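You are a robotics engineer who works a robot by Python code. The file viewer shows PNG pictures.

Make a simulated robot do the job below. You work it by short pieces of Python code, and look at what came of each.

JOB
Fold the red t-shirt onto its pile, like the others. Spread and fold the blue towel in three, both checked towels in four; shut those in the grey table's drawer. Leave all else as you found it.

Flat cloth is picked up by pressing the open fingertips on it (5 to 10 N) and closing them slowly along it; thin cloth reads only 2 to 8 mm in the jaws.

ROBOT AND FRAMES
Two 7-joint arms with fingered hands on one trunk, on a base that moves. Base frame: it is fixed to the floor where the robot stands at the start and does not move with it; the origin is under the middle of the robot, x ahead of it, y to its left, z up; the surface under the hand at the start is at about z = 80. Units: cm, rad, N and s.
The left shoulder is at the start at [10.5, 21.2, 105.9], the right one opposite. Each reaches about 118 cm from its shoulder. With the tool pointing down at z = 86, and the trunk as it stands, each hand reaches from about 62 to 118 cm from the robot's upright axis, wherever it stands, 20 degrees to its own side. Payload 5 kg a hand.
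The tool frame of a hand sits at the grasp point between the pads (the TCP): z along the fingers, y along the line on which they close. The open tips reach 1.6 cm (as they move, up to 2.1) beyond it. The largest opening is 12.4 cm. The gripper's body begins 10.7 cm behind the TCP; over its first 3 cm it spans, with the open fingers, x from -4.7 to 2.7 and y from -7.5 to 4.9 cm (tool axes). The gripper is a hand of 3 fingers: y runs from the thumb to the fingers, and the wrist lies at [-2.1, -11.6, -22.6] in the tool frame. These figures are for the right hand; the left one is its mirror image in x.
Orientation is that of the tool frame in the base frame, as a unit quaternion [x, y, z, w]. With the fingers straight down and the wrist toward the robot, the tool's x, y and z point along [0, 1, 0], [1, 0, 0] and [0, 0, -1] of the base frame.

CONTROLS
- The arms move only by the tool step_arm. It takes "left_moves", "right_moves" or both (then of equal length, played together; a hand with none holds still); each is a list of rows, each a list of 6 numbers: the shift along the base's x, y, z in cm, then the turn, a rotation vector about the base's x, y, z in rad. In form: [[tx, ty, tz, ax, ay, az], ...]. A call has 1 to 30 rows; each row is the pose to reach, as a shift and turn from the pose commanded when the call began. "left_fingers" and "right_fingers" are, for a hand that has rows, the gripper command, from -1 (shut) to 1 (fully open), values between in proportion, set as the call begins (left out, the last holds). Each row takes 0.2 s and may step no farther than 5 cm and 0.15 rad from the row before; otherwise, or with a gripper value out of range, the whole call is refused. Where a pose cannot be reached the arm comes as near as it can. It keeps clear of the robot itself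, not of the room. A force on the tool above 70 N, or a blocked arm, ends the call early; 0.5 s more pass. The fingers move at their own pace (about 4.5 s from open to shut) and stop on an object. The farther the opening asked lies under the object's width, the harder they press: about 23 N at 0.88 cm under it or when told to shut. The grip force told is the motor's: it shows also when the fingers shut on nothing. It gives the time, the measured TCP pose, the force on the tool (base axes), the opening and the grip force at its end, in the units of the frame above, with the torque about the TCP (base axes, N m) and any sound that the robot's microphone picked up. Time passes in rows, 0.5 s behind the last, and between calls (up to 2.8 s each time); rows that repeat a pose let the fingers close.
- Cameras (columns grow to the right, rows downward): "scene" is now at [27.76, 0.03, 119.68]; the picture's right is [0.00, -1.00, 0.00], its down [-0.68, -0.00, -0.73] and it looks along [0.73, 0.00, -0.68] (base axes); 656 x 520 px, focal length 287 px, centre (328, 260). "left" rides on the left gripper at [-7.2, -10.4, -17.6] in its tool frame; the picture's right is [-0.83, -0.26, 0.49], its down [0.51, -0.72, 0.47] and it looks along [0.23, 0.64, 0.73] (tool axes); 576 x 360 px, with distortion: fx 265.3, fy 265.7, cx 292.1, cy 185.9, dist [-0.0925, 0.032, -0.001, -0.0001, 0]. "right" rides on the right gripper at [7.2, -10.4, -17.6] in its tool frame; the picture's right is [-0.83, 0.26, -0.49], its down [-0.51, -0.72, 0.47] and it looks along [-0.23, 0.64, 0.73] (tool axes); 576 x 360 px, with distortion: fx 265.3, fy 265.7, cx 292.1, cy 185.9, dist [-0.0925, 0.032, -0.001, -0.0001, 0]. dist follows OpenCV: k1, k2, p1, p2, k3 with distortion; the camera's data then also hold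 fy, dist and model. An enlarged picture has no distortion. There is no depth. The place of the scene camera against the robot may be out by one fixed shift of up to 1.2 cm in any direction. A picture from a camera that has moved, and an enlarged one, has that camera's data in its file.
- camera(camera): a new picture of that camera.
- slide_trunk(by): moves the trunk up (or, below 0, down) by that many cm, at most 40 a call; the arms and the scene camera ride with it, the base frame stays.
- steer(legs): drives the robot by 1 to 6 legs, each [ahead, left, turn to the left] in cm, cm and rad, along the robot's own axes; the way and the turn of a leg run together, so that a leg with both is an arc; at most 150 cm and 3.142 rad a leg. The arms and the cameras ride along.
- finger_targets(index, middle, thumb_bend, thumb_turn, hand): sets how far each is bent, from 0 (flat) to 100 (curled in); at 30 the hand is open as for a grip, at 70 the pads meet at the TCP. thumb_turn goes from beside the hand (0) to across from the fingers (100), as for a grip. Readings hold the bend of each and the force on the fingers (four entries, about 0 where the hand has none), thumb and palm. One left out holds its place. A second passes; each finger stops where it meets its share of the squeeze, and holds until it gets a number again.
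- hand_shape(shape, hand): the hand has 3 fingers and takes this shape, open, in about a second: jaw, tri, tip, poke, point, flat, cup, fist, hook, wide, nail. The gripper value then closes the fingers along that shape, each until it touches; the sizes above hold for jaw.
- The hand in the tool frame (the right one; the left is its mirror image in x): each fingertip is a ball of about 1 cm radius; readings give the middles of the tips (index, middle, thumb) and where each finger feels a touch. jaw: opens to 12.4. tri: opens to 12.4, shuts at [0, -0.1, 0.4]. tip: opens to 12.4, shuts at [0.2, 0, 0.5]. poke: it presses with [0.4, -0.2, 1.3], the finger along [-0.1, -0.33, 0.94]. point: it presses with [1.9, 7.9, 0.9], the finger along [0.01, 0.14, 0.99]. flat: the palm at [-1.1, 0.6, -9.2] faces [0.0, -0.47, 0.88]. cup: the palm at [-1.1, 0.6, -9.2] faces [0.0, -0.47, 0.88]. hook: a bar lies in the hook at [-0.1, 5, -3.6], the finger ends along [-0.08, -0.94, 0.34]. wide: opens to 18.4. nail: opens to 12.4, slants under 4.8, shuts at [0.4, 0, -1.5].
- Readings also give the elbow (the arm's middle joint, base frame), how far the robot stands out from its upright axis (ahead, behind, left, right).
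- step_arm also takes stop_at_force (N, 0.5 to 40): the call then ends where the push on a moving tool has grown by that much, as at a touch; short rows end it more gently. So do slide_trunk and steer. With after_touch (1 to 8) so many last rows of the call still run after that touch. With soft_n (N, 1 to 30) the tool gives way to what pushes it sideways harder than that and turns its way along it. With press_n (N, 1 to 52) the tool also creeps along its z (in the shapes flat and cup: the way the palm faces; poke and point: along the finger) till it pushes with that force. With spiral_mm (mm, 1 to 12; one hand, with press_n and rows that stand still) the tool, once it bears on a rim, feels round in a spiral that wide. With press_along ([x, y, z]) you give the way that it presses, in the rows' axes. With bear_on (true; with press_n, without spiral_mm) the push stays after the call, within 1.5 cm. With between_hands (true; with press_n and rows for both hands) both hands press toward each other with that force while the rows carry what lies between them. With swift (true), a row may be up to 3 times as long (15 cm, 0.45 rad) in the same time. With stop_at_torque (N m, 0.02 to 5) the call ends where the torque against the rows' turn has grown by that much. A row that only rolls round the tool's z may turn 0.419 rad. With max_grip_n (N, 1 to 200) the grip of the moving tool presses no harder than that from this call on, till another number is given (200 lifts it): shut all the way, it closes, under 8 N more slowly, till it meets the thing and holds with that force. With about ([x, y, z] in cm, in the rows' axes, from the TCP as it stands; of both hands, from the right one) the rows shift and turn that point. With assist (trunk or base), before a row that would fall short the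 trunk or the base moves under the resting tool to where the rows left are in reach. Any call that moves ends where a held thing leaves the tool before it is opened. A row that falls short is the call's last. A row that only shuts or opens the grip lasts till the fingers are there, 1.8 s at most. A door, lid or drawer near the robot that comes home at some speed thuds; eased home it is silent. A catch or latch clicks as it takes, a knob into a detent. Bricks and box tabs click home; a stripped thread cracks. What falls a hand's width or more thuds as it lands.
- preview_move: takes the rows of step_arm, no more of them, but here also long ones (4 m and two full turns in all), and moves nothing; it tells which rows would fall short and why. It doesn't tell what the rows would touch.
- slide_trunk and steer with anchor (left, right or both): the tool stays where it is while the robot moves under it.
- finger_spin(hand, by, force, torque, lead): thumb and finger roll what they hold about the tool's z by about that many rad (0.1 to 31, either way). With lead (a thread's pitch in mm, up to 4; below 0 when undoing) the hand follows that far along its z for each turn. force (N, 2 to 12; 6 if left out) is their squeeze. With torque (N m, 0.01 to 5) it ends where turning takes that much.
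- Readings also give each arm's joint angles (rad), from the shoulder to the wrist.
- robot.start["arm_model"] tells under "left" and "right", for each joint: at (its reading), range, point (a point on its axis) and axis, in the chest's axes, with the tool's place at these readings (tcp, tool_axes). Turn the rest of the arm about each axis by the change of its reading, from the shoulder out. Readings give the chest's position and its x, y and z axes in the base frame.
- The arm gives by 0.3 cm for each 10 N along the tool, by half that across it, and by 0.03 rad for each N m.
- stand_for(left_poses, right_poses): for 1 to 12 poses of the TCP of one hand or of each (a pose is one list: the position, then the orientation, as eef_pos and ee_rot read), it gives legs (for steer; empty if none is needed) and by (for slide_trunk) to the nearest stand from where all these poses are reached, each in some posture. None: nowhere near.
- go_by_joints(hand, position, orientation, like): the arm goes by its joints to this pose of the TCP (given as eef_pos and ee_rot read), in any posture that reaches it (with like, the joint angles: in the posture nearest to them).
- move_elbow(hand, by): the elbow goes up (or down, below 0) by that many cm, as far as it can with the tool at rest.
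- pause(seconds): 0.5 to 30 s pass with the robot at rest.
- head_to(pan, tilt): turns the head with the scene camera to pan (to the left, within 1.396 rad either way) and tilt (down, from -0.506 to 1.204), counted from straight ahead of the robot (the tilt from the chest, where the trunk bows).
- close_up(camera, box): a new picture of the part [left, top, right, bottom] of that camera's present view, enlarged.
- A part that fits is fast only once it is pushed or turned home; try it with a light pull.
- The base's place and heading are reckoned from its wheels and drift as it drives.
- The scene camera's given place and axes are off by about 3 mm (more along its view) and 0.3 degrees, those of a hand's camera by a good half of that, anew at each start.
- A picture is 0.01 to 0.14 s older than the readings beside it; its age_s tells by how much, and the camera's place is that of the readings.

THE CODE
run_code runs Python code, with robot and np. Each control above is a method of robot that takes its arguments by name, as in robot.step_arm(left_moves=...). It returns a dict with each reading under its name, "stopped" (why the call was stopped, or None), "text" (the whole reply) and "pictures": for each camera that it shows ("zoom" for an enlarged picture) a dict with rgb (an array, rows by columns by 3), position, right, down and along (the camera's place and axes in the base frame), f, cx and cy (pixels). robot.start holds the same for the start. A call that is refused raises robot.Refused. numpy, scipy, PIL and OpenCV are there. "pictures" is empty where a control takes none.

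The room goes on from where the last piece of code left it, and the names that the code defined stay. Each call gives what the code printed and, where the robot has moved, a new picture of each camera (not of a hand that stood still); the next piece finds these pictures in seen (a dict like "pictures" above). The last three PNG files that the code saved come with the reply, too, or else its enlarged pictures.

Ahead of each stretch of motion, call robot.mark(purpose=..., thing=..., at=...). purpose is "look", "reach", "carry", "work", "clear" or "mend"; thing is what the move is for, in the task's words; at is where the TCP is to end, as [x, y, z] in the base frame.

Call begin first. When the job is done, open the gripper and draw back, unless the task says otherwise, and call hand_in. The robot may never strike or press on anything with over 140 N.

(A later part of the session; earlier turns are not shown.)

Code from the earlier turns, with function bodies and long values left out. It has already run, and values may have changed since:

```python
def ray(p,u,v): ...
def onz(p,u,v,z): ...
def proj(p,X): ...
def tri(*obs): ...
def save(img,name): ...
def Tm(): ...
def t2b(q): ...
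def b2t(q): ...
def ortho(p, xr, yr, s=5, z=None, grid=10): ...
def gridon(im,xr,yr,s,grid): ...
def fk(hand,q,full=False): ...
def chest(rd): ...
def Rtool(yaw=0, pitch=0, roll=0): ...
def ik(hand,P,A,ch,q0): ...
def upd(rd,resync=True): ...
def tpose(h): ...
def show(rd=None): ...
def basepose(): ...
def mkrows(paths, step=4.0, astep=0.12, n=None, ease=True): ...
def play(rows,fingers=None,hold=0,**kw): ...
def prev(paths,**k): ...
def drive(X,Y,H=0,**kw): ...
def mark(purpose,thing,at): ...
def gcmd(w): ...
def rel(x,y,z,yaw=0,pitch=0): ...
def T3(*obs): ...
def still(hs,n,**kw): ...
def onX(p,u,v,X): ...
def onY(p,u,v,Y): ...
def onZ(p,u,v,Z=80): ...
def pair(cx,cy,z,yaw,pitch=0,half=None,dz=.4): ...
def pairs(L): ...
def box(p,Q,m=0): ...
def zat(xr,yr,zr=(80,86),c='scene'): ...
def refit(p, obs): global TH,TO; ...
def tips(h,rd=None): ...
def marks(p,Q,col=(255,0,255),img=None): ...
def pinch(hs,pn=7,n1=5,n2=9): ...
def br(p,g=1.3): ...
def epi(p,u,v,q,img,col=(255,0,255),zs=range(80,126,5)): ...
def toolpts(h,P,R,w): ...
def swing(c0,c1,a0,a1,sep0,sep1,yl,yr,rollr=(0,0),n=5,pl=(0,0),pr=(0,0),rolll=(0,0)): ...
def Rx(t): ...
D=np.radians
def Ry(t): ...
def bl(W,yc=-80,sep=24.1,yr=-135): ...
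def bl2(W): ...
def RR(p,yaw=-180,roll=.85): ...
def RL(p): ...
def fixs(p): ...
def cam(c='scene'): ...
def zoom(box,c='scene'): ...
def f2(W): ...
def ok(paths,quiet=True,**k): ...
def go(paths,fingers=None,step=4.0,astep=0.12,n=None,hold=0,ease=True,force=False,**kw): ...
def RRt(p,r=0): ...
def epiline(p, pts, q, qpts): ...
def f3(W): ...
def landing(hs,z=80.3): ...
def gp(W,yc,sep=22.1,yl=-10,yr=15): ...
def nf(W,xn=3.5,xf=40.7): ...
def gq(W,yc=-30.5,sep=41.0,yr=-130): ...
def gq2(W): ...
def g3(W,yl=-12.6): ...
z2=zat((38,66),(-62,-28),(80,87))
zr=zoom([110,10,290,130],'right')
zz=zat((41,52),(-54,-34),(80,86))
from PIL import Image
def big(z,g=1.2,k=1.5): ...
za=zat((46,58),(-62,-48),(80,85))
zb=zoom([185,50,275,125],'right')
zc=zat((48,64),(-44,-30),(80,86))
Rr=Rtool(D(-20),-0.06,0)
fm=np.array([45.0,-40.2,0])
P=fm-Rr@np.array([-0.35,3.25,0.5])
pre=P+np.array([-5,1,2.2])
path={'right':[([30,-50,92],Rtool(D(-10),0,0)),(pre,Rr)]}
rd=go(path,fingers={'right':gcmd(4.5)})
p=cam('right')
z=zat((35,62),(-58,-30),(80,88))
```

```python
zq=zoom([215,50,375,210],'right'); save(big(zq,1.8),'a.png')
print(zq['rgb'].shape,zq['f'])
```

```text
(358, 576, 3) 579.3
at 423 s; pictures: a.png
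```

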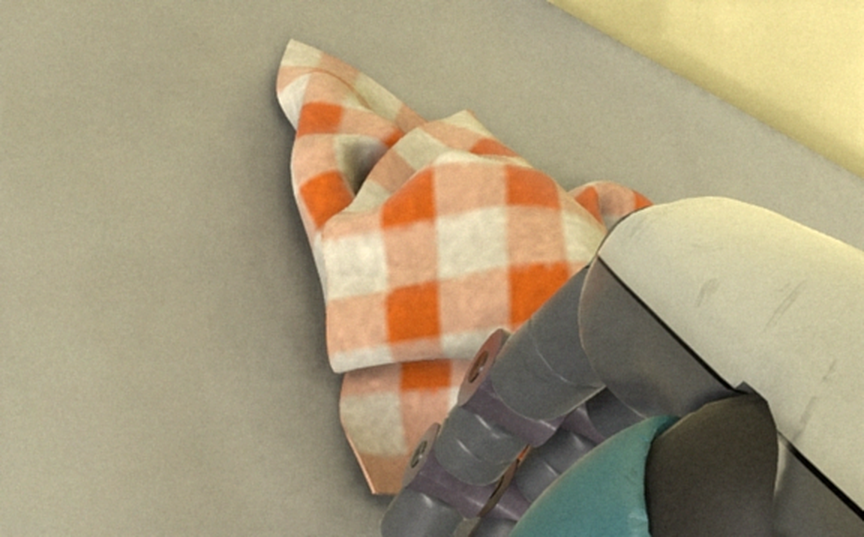

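```python
print('C3',T3((zc,390/1.5,318/1.5),(zq,292/1.5,40/1.5)))
print('C0',T3((z2,195,380),(zr,92,188),(zq,372/1.5,494/1.5)))
print('white L',T3((zz,170/1.5,495/1.5),(zq,341/1.5,415/1.5)))
print('ovh',T3((zz,148/1.5,447/1.5),(zq,334/1.5,372/1.5)))
print('orange low',T3((zz,283/1.5,412/1.5),(zq,426/1.5,374/1.5)))
print('orange ovh',T3((zz,205/1.5,325/1.5),(zq,413/1.5,312/1.5)))
```

```text
C3 (array([ 62.09, -34.25,  80.54]), array([0.32, 0.32]))
C0 (array([ 42.88, -38.15,  80.78]), array([0.46, 0.47, 0.07]))
white L (array([ 45.84, -37.28,  79.98]), array([0.13, 0.13]))
ovh (array([ 47.08, -36.73,  80.39]), array([0.21, 0.21]))
orange low (array([ 47.3 , -39.7 ,  81.43]), array([0.2, 0.2]))
orange ovh (array([ 47.65, -37.92,  83.62]), array([0.34, 0.34]))
at 423 s; pictures: none, as the robot has not moved
```

```python
P=np.array([42.0,-38.8,82.7])
rd=go({'right':[(P+[-1.0,0.2,0.9],Rr),(P,Rr)]},step=2.0)
mark('work','orange checked towel',P+[-18,-2.5,0])
rd=still(['right'],4,press_n=5)
show()
Pc=tpose('right'); print(Pc)
Pc=np.array(Pc if len(Pc)==3 else Pc[0])
rd=go({'right':[(Pc+[-18,-2.5,0],Rr)]},step=2.0,press_n=5)
show()
p=cam('right'); save(big(p,1.6),'a.png')
z=zat((20,62),(-60,-28),(80,88)); save(br(z,1.2),'b.png')
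```

```text
t 426.0 stopped None base [-47.77 -42.69  -0.01]
  left [ 6.95  4.97 97.01] F [-0.01 -0.22  0.2 ] w 5.04 gf 0.1 [0.0, 0.1, 0.1, 0.0, 0.0, 0.0] q [ 1.52  1.71 -1.34  2.23  1.03 -0.83  0.77]
  right [ 41.98 -38.72  82.33] F [ 0.32 -0.73  5.1 ] w 4.37 gf 0.0 [0.1, 0.1, 0.0, 0.0, 0.1, 0.2] q [ 1.87  0.18 -1.89  1.15 -2.18  1.15 -1.56]
   ["right joints allow a turn about the tool's z of: [1.047, -1.047]"]
[ 41.98 -38.72  82.33]
t 428.7 stopped None base [-47.77 -42.69  -0.01]
  left [ 6.99  4.99 97.01] F [ 0.12 -0.28  0.2 ] w 5.04 gf 0.1 [0.1, 0.1, 0.0, 0.0, 0.0, 0.0] q [ 1.52  1.71 -1.34  2.23  1.03 -0.83  0.77]
  right [ 23.95 -41.27  82.25] F [1.31 0.24 3.2 ] w 4.49 gf 0.1 [0.0, 0.0, 0.1, 0.1, 0.1, 0.0] q [ 1.9   0.39 -1.94  1.76 -2.33  1.36 -1.21]
   ["right joints allow a turn about the tool's z of: [4.712, -1.222]"]
at 429 s; pictures: scene, right, a.png, b.png
```

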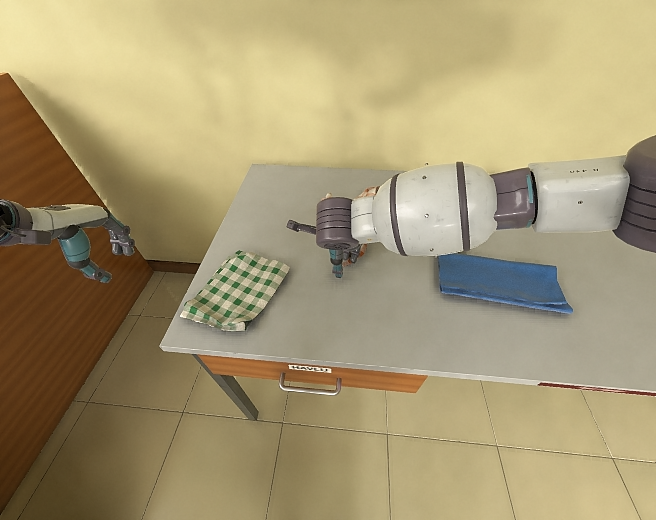

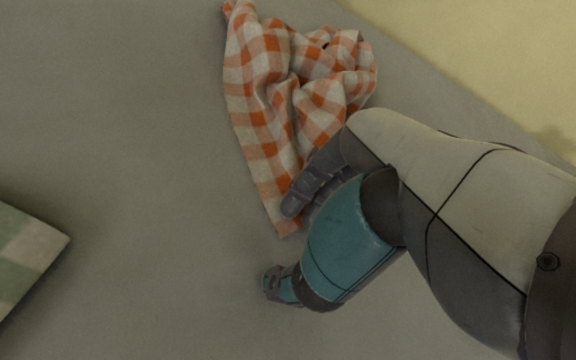

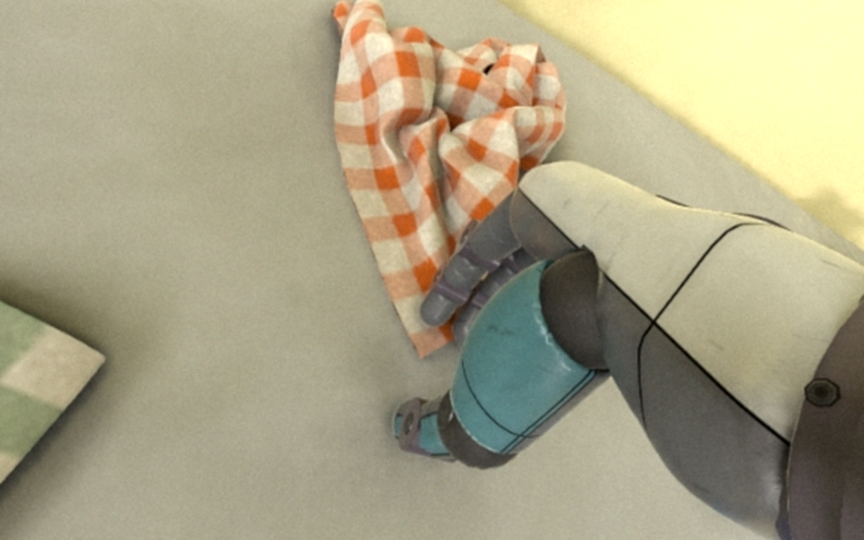

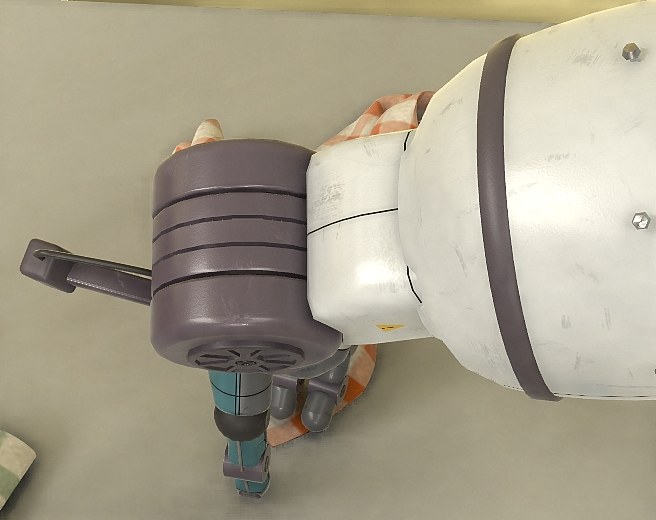

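```python
zq=zoom([190,0,300,68],'right'); save(big(zq,1.8),'a.png')
zq2=zoom([200,0,400,250],'right'); save(big(zq2,1.8,2),'b.png')
p=cam('right')
o=ortho(p,(15,70),(-65,-25),14,80.5,5); save(br(o,1.6) if isinstance(o,dict) else o,'c.png')
```

```text
at 429 s; pictures: a.png, b.png, c.png
```

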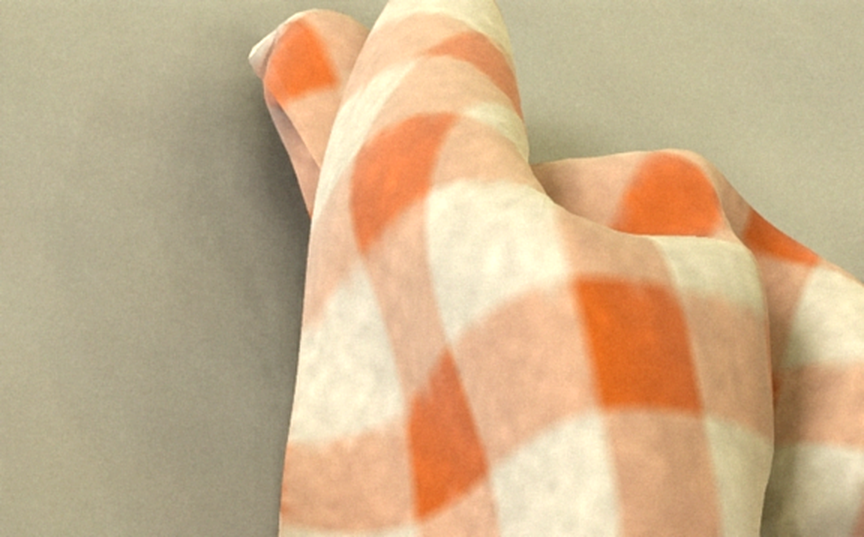

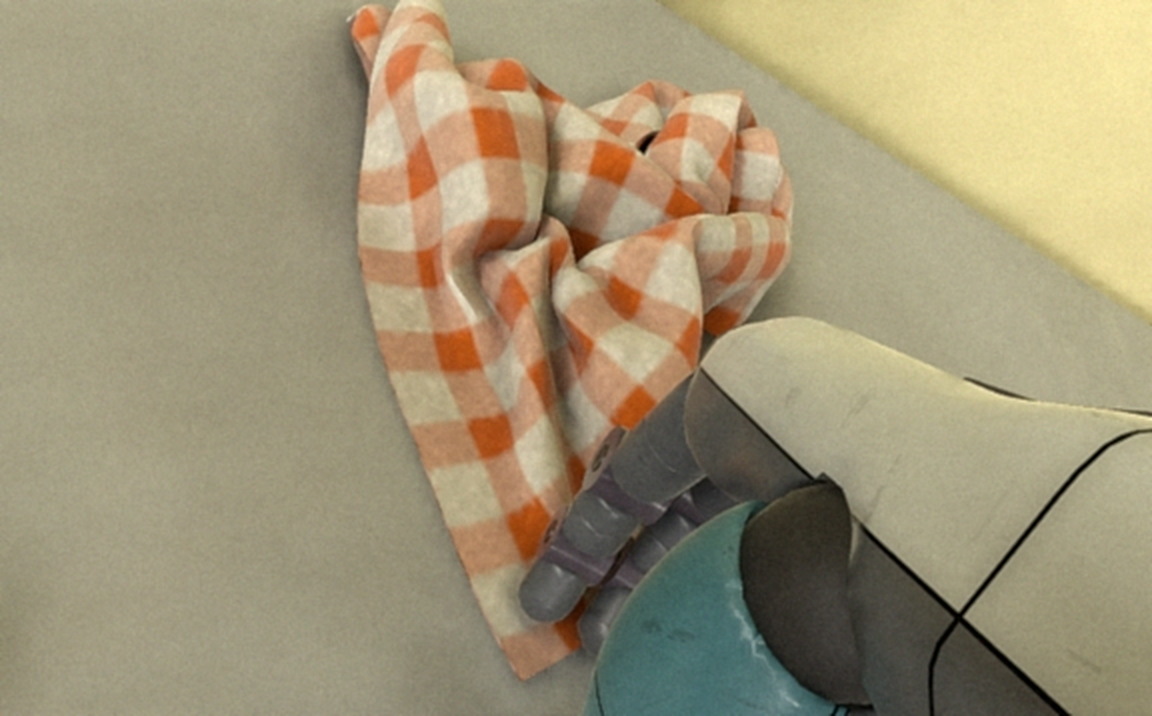

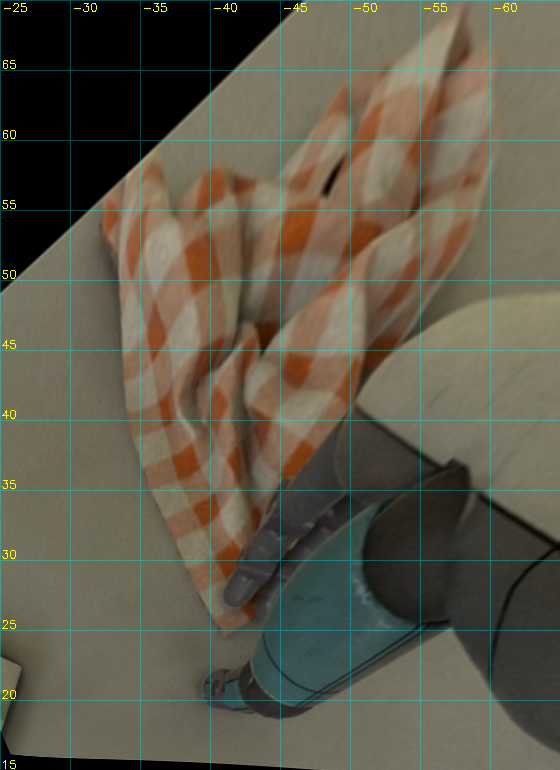

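```python
mark('reach','orange checked towel',[40,-16,92])
rd=go({'left':[([24,-4,96],Rtool(D(-25),0,0)),([40,-16,92],Rtool(D(-55),0.1,0))]},fingers={'left':gcmd(4.5)})
show()
zl=zat((44,60),(-42,-28),(80,86),'left'); save(big(zl,1.2),'a.png')
zq=zoom([190,0,300,68],'right')
```

```text
t 431.6 stopped None base [-47.77 -42.69  -0.01]
  left [ 40.06 -16.    92.06] F [ 0.07 -0.41  0.2 ] w 4.56 gf 0.1 [0.0, 0.1, 0.0, 0.0, 0.0, 0.0] q [ 1.6   0.82 -1.23  1.26  1.77 -0.94 -0.72]
  right [ 23.94 -41.24  82.23] F [ 0.43 -0.25  2.6 ] w 4.49 gf 0.0 [0.0, 0.0, 0.0, 0.0, 0.1, 0.0] q [ 1.9   0.39 -1.94  1.76 -2.33  1.36 -1.21]
   ["left joints allow a turn about the tool's z of: [1.571, -3.665]"]
at 432 s; pictures: scene, left, a.png
```

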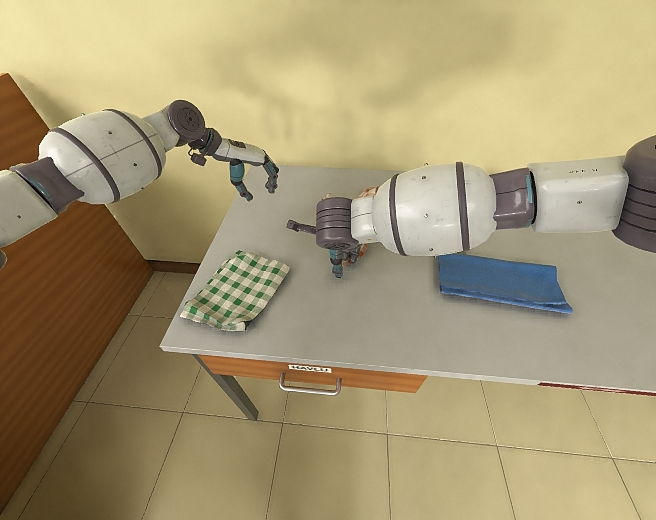

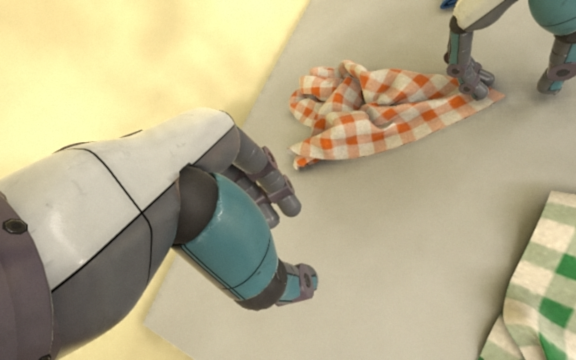

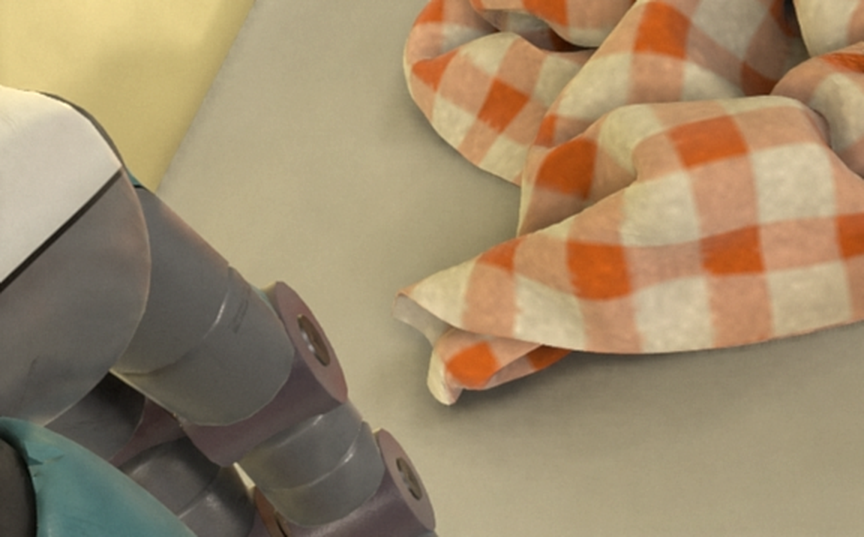

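```python
zl2=zoom([270,130,350,180],'left'); save(big(zl2,1.25,2),'a.png')
zl3=zoom([280,50,520,185],'left'); save(big(zl3,1.2,2),'b.png')
```

```text
at 432 s; pictures: a.png, b.png
```

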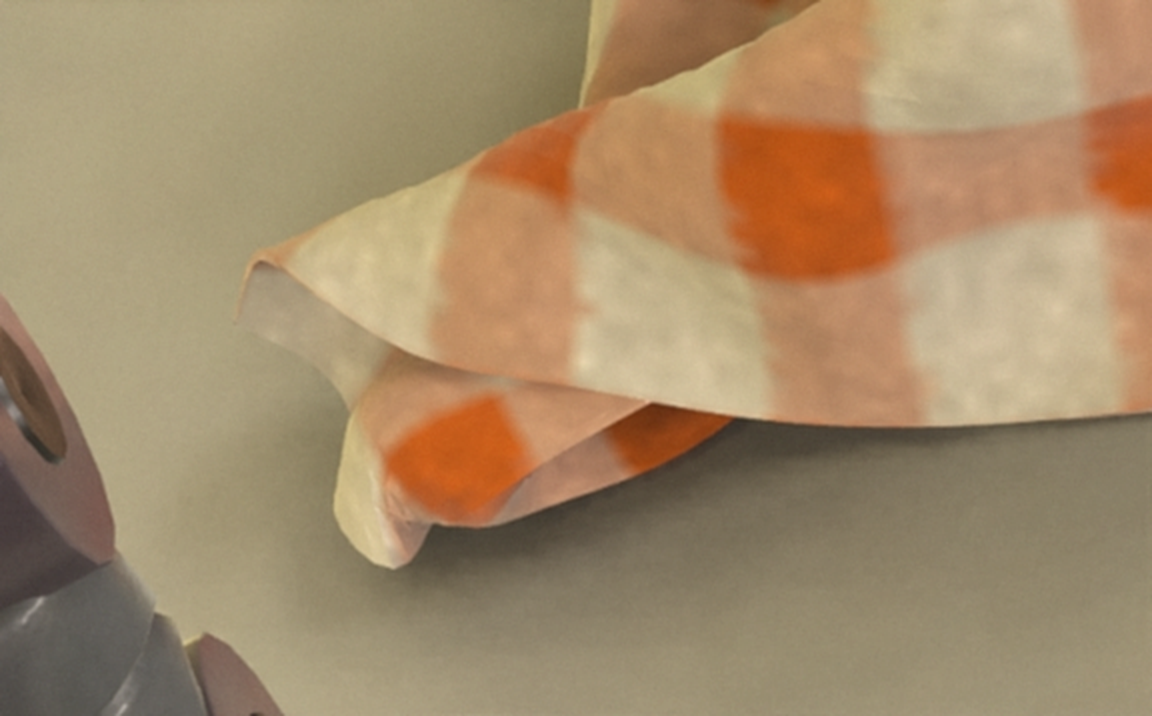

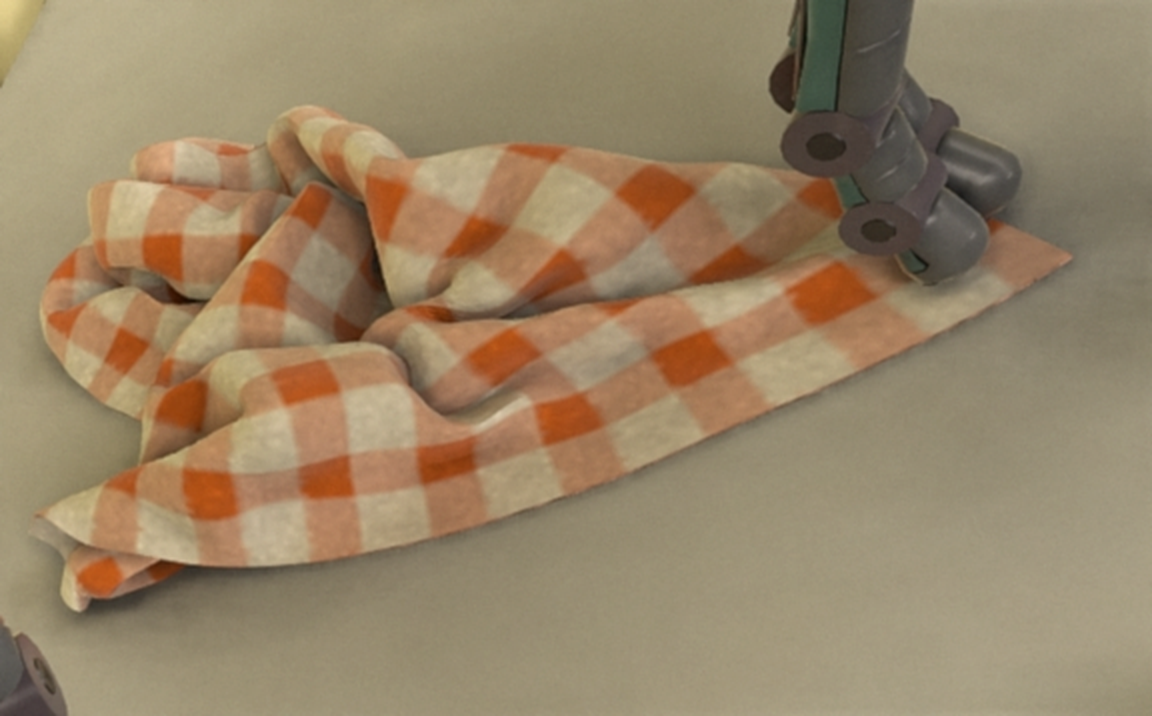

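```python
print('white tip',T3((zl2,395/2,567/2),(zq,252/1.5,58/1.5)))
print('white tip b',T3((zl2,337/2,500/2),(zq,250/1.5,52/1.5)))
print('orange cell',T3((zl2,455/2,455/2),(zq,300/1.5,62/1.5)))
print('O7',T3((zl2,535/2,155/2),(zq,480/1.5,55/1.5)))
print('O6',T3((zl2,805/2,195/2),(zq,395/1.5,170/1.5)))
print('O5',T3((zl3,330/2,478/2),(zq,450/1.5,440/1.5)))
print('C0',T3((zl3,1072/2,258/2),(zq2,523/2,680/2)))
print('O2',T3((zl3,832/2,290/2),(zq2,533/2,528/2)))
print('O3',T3((zl3,695/2,360/2),(zq2,490/2,437/2)))
print('O4',T3((zl3,568/2,418/2),(zq2,456/2,350/2)))
zs=zat((46,60),(-42,-28),(80,87)); save(big(zs),'a.png')
```

```text
white tip (array([ 51.47, -31.89,  81.55]), array([0.22, 0.22]))
white tip b (array([ 51.73, -32.07,  81.96]), array([0.26, 0.26]))
orange cell (array([ 50.28, -32.56,  82.53]), array([0.19, 0.19]))
O7 (array([ 48.77, -34.82,  84.64]), array([0.24, 0.24]))
O6 (array([ 45.41, -33.9 ,  84.37]), array([0.23, 0.23]))
O5 (array([ 42.33, -35.39,  82.84]), array([0.34, 0.34]))
C0 (array([ 24.13, -40.6 ,  81.13]), array([0.28, 0.28]))
O2 (array([ 29.16, -40.69,  81.58]), array([0.28, 0.28]))
O3 (array([ 32.47, -39.16,  81.36]), array([0.27, 0.27]))
O4 (array([ 35.8 , -37.72,  81.35]), array([0.29, 0.29]))
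at 432 s; pictures: a.png
```

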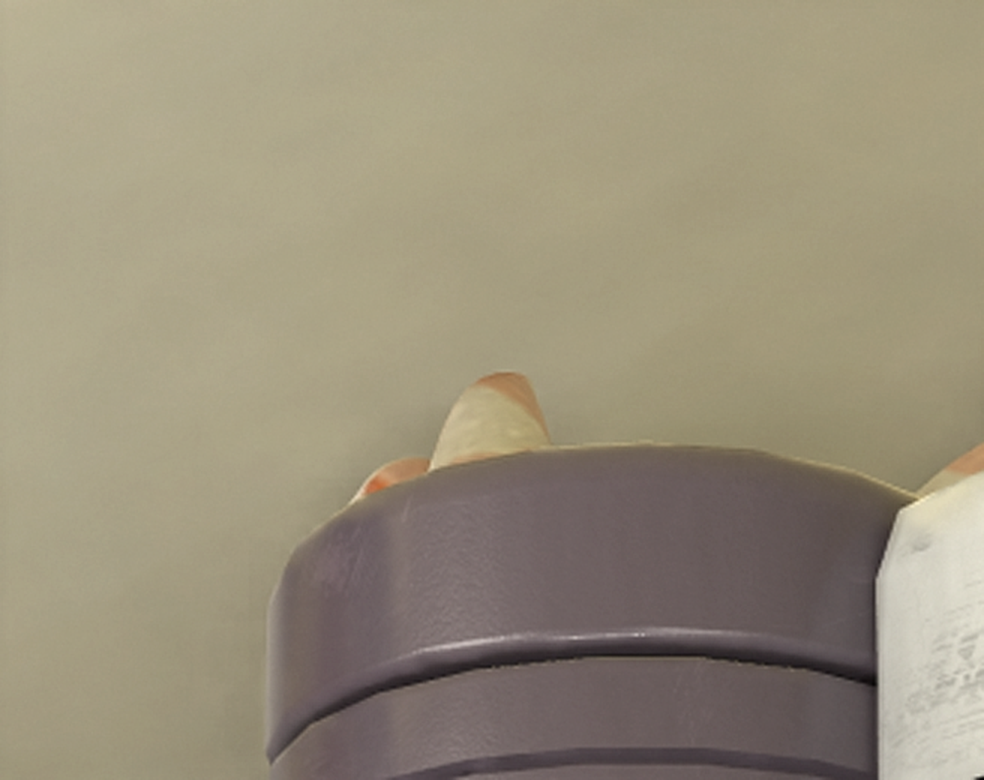

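```python
Pc=np.array(tpose('right')); 
mark('work','orange checked towel',[7,-50,82.2])
rd=go({'right':[(np.array([7,-50,Pc[2]]),Rtool(D(-15),-0.06,0))]},step=2.2,press_n=5)
show()
zl=zat((28,48),(-46,-28),(80,86),'left'); save(big(zl,1.2,2),'a.png')
zq2=zoom([180,0,400,250],'right'); save(big(zq2,1.8,2),'b.png')
```

```text
t 434.1 stopped None base [-47.77 -42.69  -0.01]
  left [ 39.99 -15.97  91.97] F [-0.08 -0.58  0.  ] w 4.56 gf 0.2 [0.0, 0.0, 0.0, 0.0, 0.1, 0.1] q [ 1.6   0.82 -1.23  1.26  1.76 -0.93 -0.72]
  right [  6.96 -49.97  82.24] F [1.63 0.27 4.9 ] w 4.37 gf 0.0 [0.1, 0.0, 0.1, 0.0, 0.0, 0.0] q [ 1.89  0.65 -2.04  2.24 -2.52  1.47 -1.07]
   ["right joints allow a turn about the tool's z of: [4.712, -1.396]"]
at 434 s; pictures: scene, right, a.png, b.png
```

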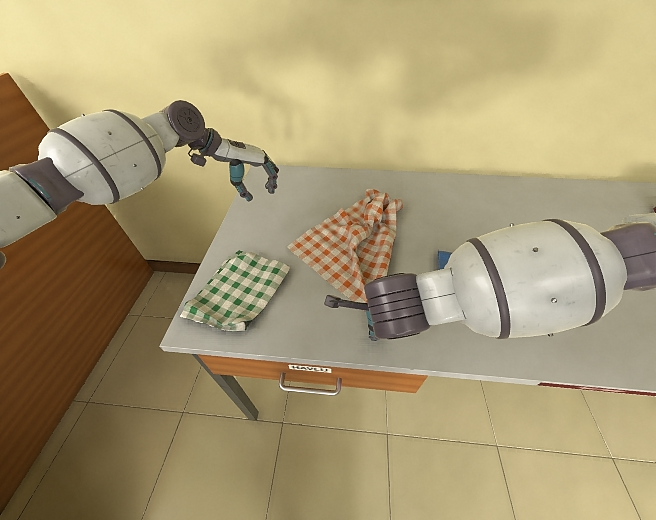

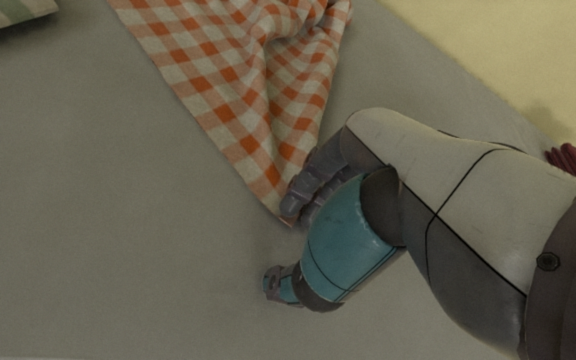

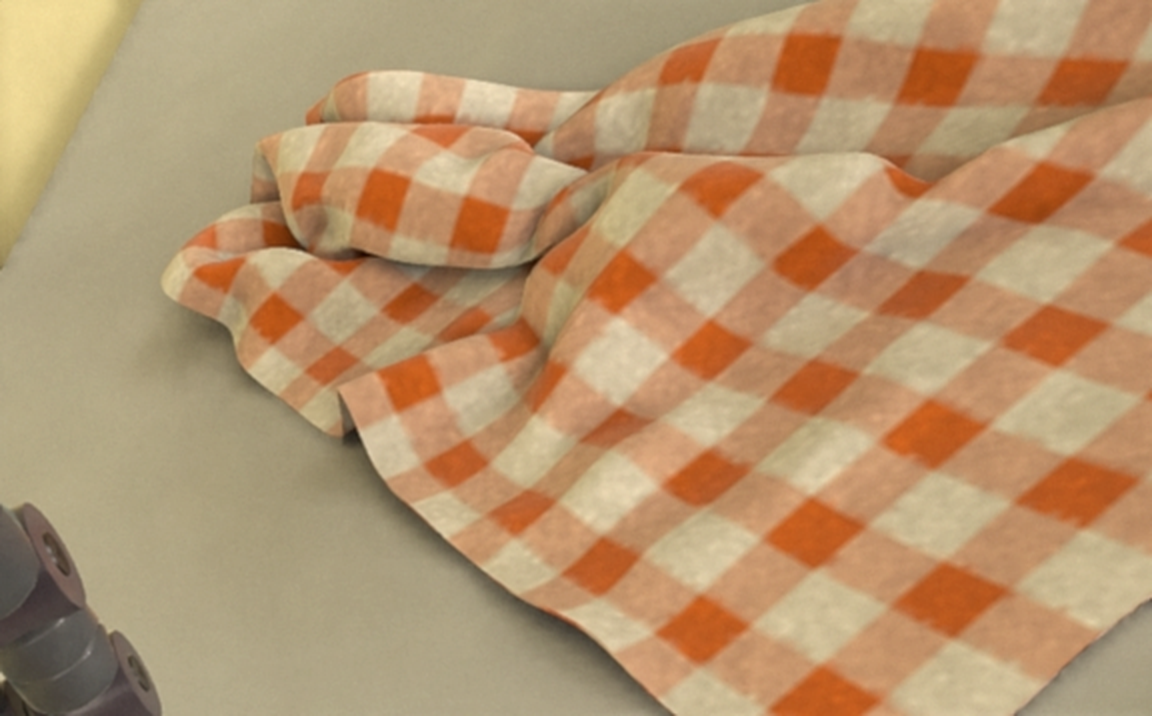

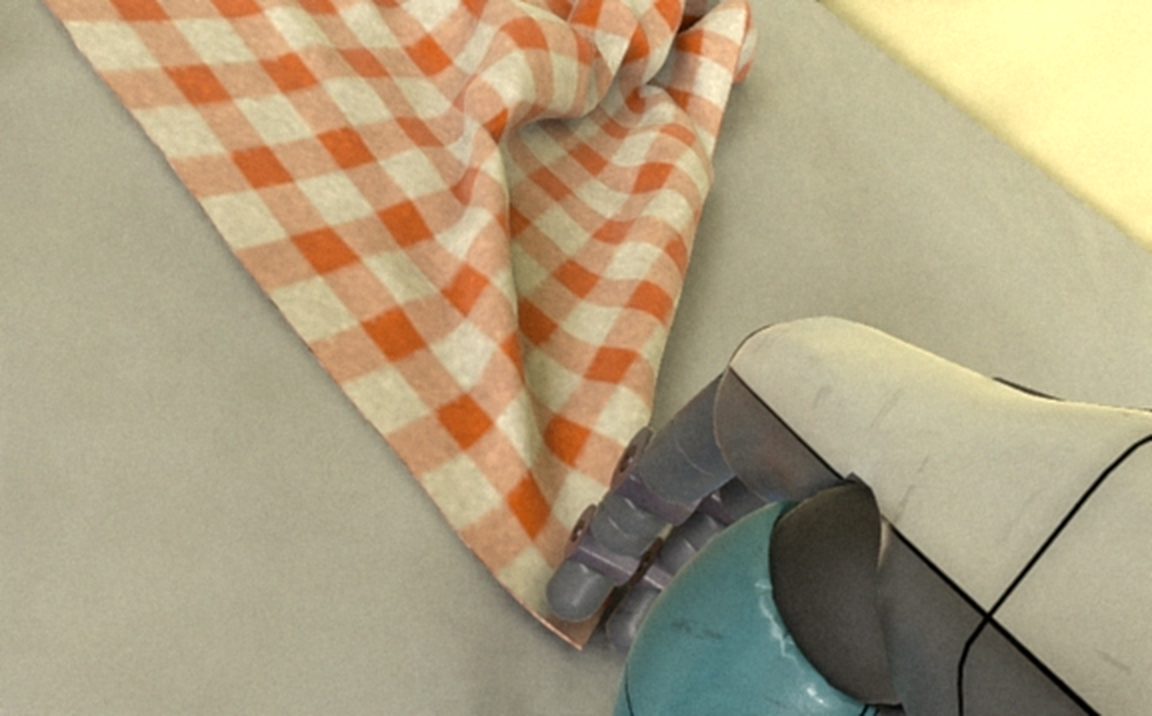

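```python
zs=zat((5,62),(-60,-20),(80,85)); save(big(zs),'a.png')
o=ortho(zs,(0,65),(-65,-15),14,80.4,5); save(o,'b.png')
pl=cam('left'); save(big(pl,1.2),'c.png')
print('C0',onZ(zq2,581/2,649/2,80.8), onZ(zq2,581/2,649/2,80.4)); print(tips('right'))
```

```text
C0 [  8.68 -50.53  80.8 ] [  8.86 -50.73  80.4 ]
[[ 10.26 -49.9   81.48]
 [  9.61 -52.25  81.56]
 [  3.75 -49.15  82.1 ]]
at 434 s; pictures: a.png, b.png, c.png
```

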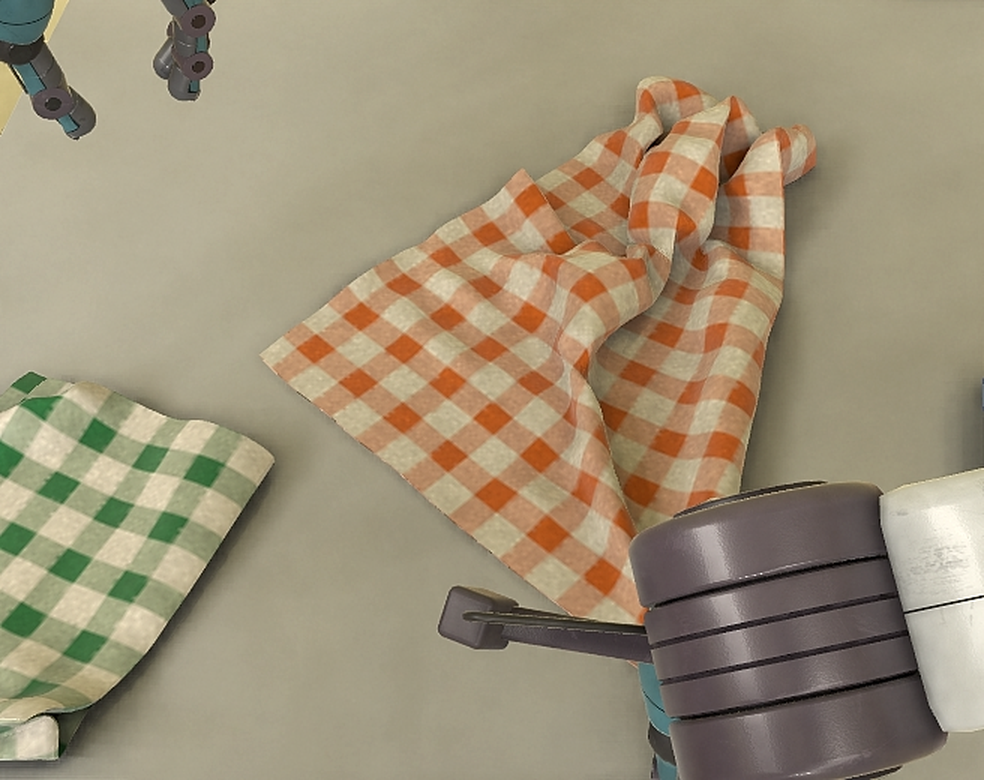

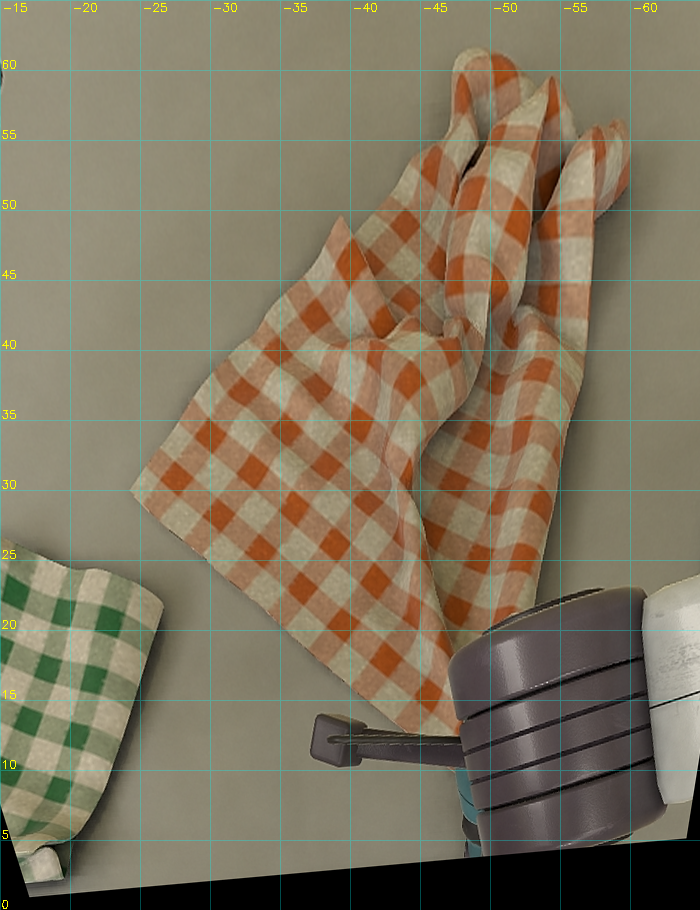

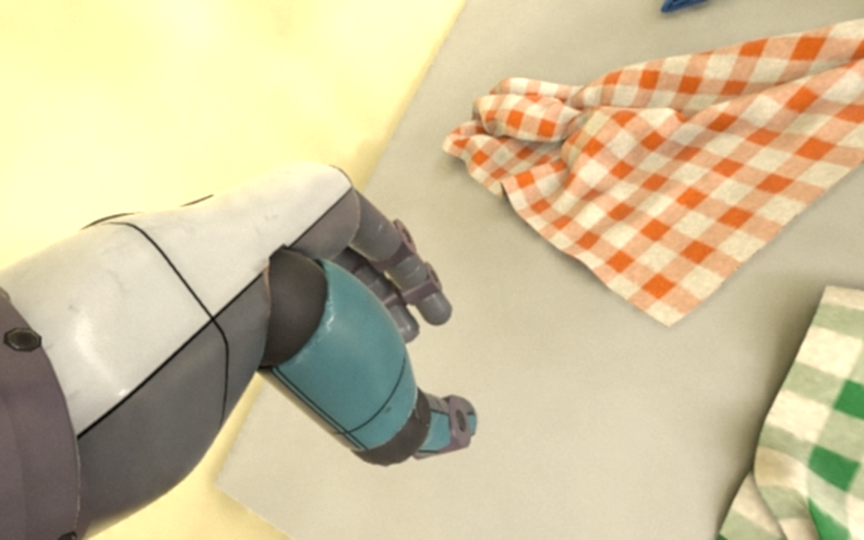

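```python
print('C3',T3((zs,260/1.5,355/1.5),(pl,670/1.5,327/1.5)))
RL=Rtool(D(-85),0,0); RR=Rtool(D(12),0,0)
PL=np.array([30.3,-28.8,82.6]); PR=np.array([13.0,-49.7,83.1])
Pc=np.array(tpose('right'))
path={'left':[([37,-20,89],Rtool(D(-66),0.05,0)),([32,-26.5,85.5],Rtool(D(-80),0,0)),(PL,RL)],
      'right':[(Pc+[0.3,0,2.2],Rtool(D(-10),-0.04,0)),([11.5,-49.8,85.2],Rtool(D(6),0,0)),(PR,RR)]}
print(ok(path))
mark('reach','orange checked towel',PL)
rd=go(path,step=2.5)
show()
print(tips('left'));print(tips('right'))
a=zoom([200,130,400,330],'left'); b=zoom([200,130,400,330],'right')
save(big(a,1.2),'a.png'); save(big(b,1.8),'b.png')
```

```text
C3 (array([ 30.16, -24.31,  80.22]), array([0.04, 0.04]))
True
t 436.5 stopped None base [-47.77 -42.69  -0.01]
  left [ 30.37 -28.81  82.61] F [ 0.07 -0.41  0.2 ] w 4.56 gf 0.0 [0.1, 0.0, 0.0, 0.0, 0.1, 0.0] q [ 1.53  0.7  -1.31  1.36  1.77 -1.06 -1.02]
  right [ 13.01 -49.83  82.92] F [-0.09 -0.04  0.3 ] w 4.54 gf 0.1 [0.1, 0.0, 0.1, 0.0, 0.1, 0.1] q [ 1.99  0.71 -2.11  2.15 -2.61  1.05 -1.5 ]
   ["left joints allow a turn about the tool's z of: [2.094, -3.665]", "right joints allow a turn about the tool's z of: [5.236, -0.873]"]
[[ 29.8  -32.04  82.12]
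 [ 32.31 -31.91  82.06]
 [ 30.18 -25.53  82.29]]
[[ 16.04 -48.38  82.37]
 [ 16.45 -50.64  82.42]
 [  9.79 -50.54  82.59]]
at 436 s; pictures: scene, right, left, a.png, b.png
```

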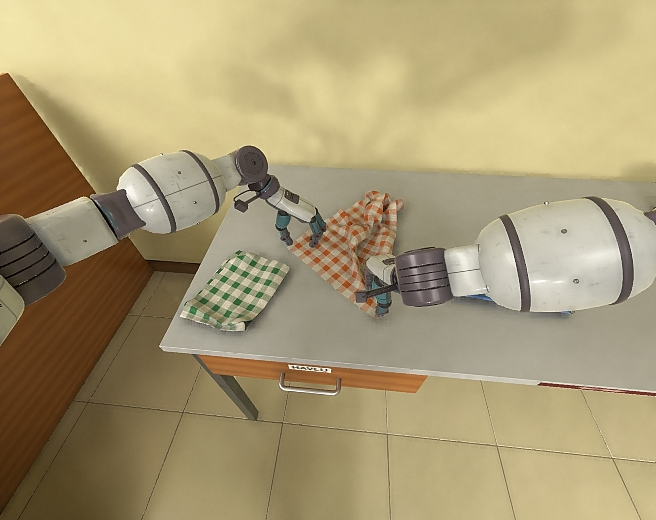

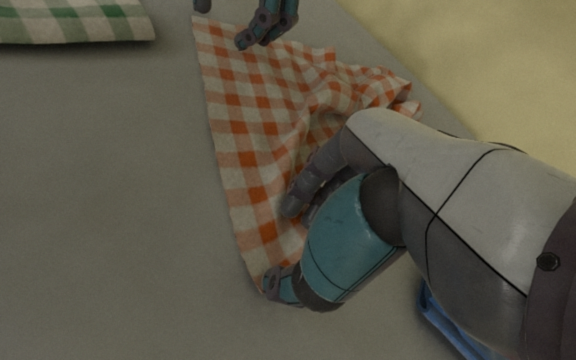

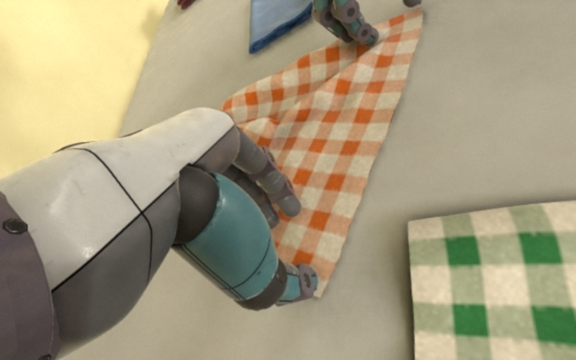

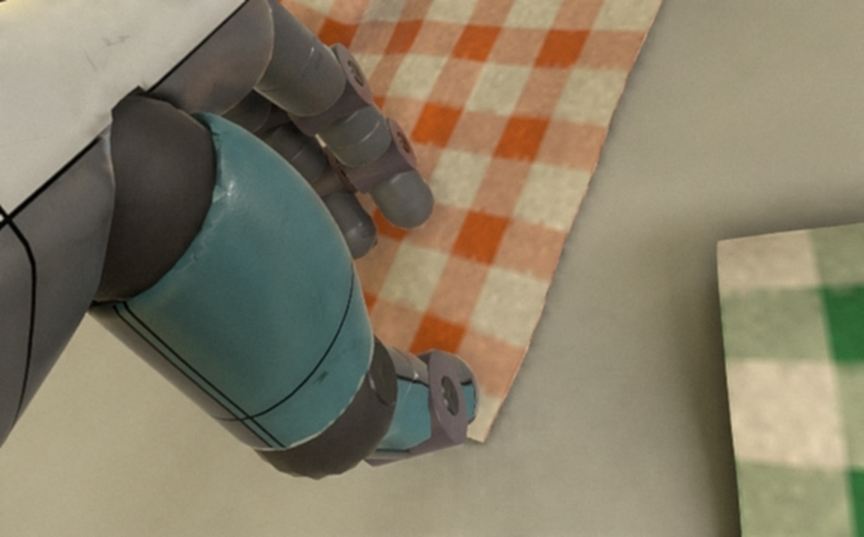

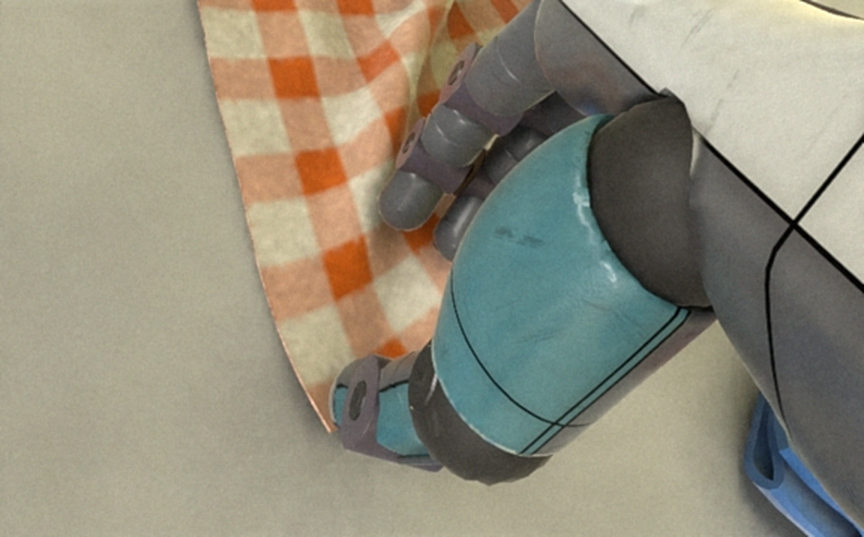

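```python
mark('work','orange checked towel',PL)
rd=still(['left','right'],5,press_n=7)
show()
a=np.array(tpose('left')); b=np.array(tpose('right'))
u=(b-a); u[2]=0; u/=np.linalg.norm(u)
ub=t2b(a+u)-t2b(a)
rowsL=[list(ub*1.8*min(1,(i+1)/8))+[0,0,0] for i in range(10)]
rowsR=[list(-ub*1.8*min(1,(i+1)/8))+[0,0,0] for i in range(10)]
print(ub)
rd=robot.step_arm(left_moves=rowsL,right_moves=rowsR,left_fingers=-1,right_fingers=-1,press_n=7); upd(rd)
show()
a=zoom([200,130,400,330],'left'); b=zoom([200,130,400,330],'right')
save(big(a,1.2),'a.png'); save(big(b,1.8),'b.png')
```

```text
t 438.0 stopped None base [-47.77 -42.69  -0.01]
  left [ 30.4  -28.82  81.47] F [-0.18 -0.08  4.8 ] w 4.56 gf 0.1 [3.8, 0.0, 0.0, 0.0, 0.5, 0.1] q [ 1.51  0.69 -1.3   1.34  1.78 -1.06 -1.04]
  right [ 13.   -49.74  81.93] F [ 0.98 -0.99  7.4 ] w 4.54 gf 0.0 [0.7, 0.0, 0.1, 0.0, 0.0, 0.0] q [ 1.96  0.71 -2.11  2.14 -2.64  1.05 -1.49]
   ["left joints allow a turn about the tool's z of: [2.094, -3.665]", "right joints allow a turn about the tool's z of: [5.236, -0.873]"]
[-0.89 -0.45  0.  ]
t 440.6 stopped None base [-47.77 -42.69  -0.01]
  left [ 29.21 -30.04  81.56] F [-0.44  1.77  7.3 ] w 0.0 gf 12.7 [0.0, 0.0, 0.0, 0.0, 5.3, 0.1] q [ 1.51  0.7  -1.31  1.39  1.75 -1.04 -0.99]
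  right [ 14.05 -48.35  81.89] F [-0.84  0.18  4.5 ] w 0.0 gf 23.2 [0.0, 0.0, 0.1, 0.0, 0.1, 0.1] q [ 1.96  0.68 -2.1   2.11 -2.61  1.05 -1.5 ]
   ["left joints allow a turn about the tool's z of: [2.269, -3.491]", "right joints allow a turn about the tool's z of: [5.236, -0.873]"]
at 441 s; pictures: scene, right, left, a.png, b.png
```

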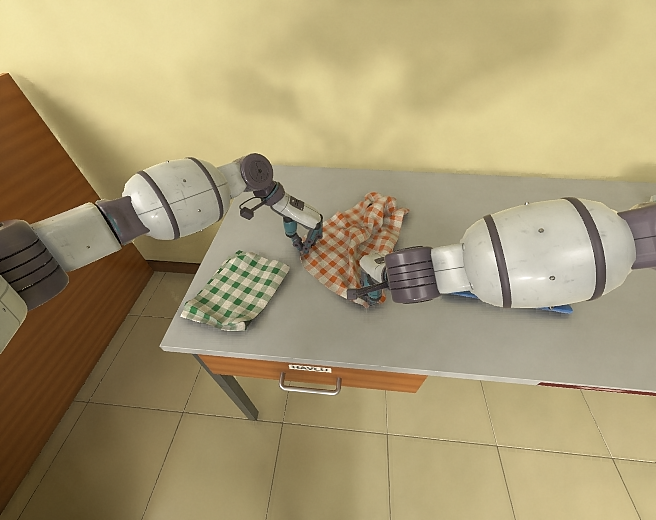

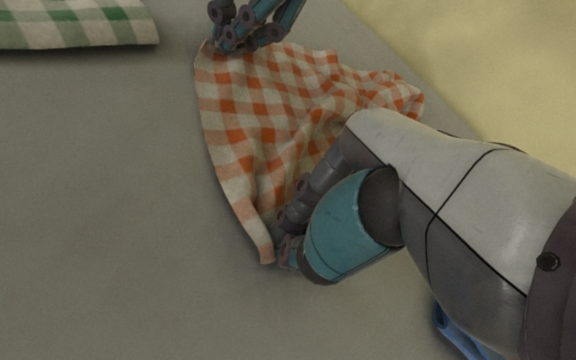

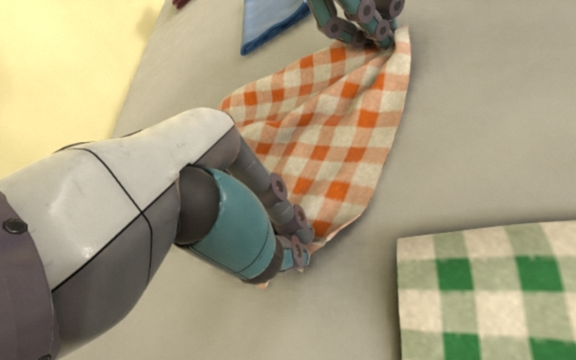

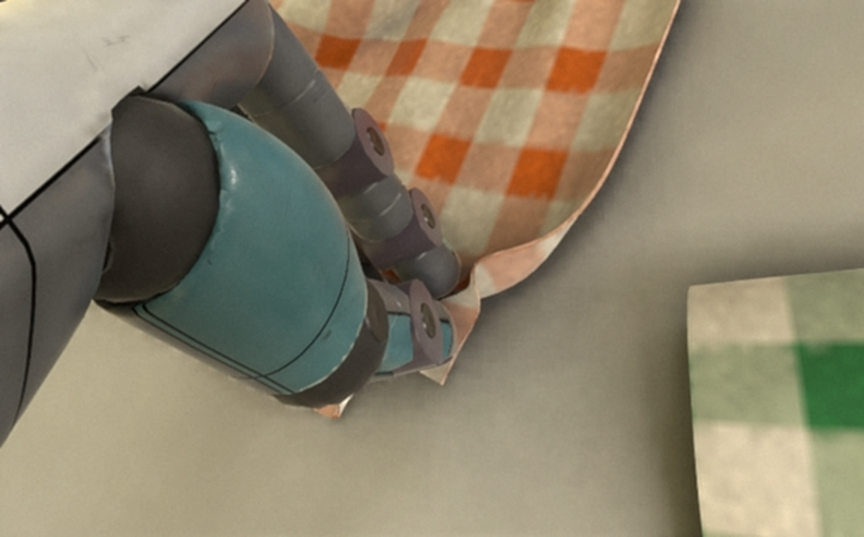

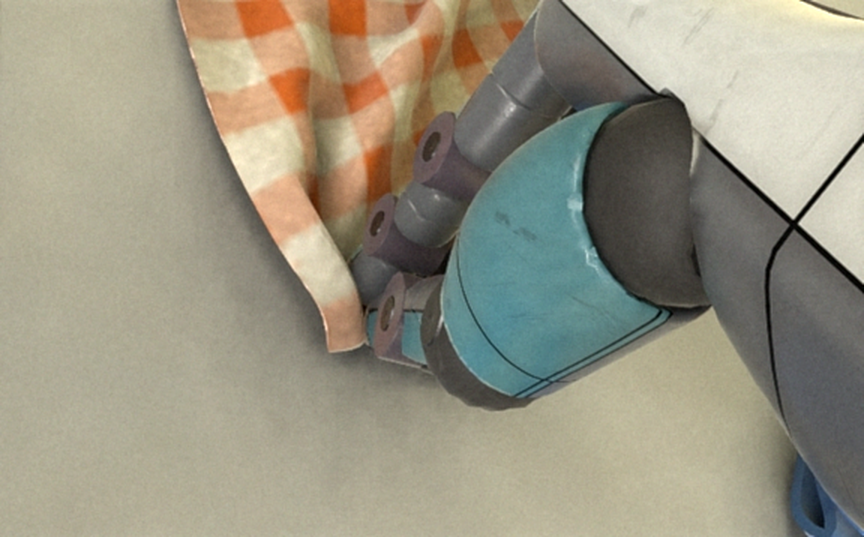

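```python
mark('work','orange checked towel',[30,-32,92])
path={'left':[([29.2,-30.1,85],RL),([29.2,-31.2,92],Rtool(D(-78),0,0))],'right':[([14.1,-48.3,85.4],RR),([15.6,-50.6,92.4],Rtool(D(12),0,0))]}
rd=go(path,step=2.5)
show()
a=zoom([200,130,400,330],'left'); b=zoom([200,130,400,330],'right')
save(big(a,1.2),'a.png'); save(big(b,1.8),'b.png')
z=zat((10,40),(-58,-24),(80,97)); save(big(z),'c.png')
```

```text
t 442.9 stopped None base [-47.77 -42.69  -0.01]
  left [ 29.17 -31.31  91.56] F [-0.08 -0.58 -0.1 ] w 0.0 gf 2.7 [0.0, 0.0, 0.1, 0.0, 0.0, 0.0] q [ 1.62  0.75 -1.29  1.52  1.71 -1.06 -0.72]
  right [ 15.62 -50.58  92.23] F [ 0.22 -0.01  0.1 ] w 0.0 gf 22.9 [0.0, 0.1, 0.0, 0.0, 0.0, 0.0] q [ 2.14  0.76 -2.06  2.18 -2.4   1.06 -1.62]
   ["left joints allow a turn about the tool's z of: [2.443, -3.316]", "right joints allow a turn about the tool's z of: [5.236, -0.698]"]
at 443 s; pictures: scene, right, left, a.png, b.png, c.png
```

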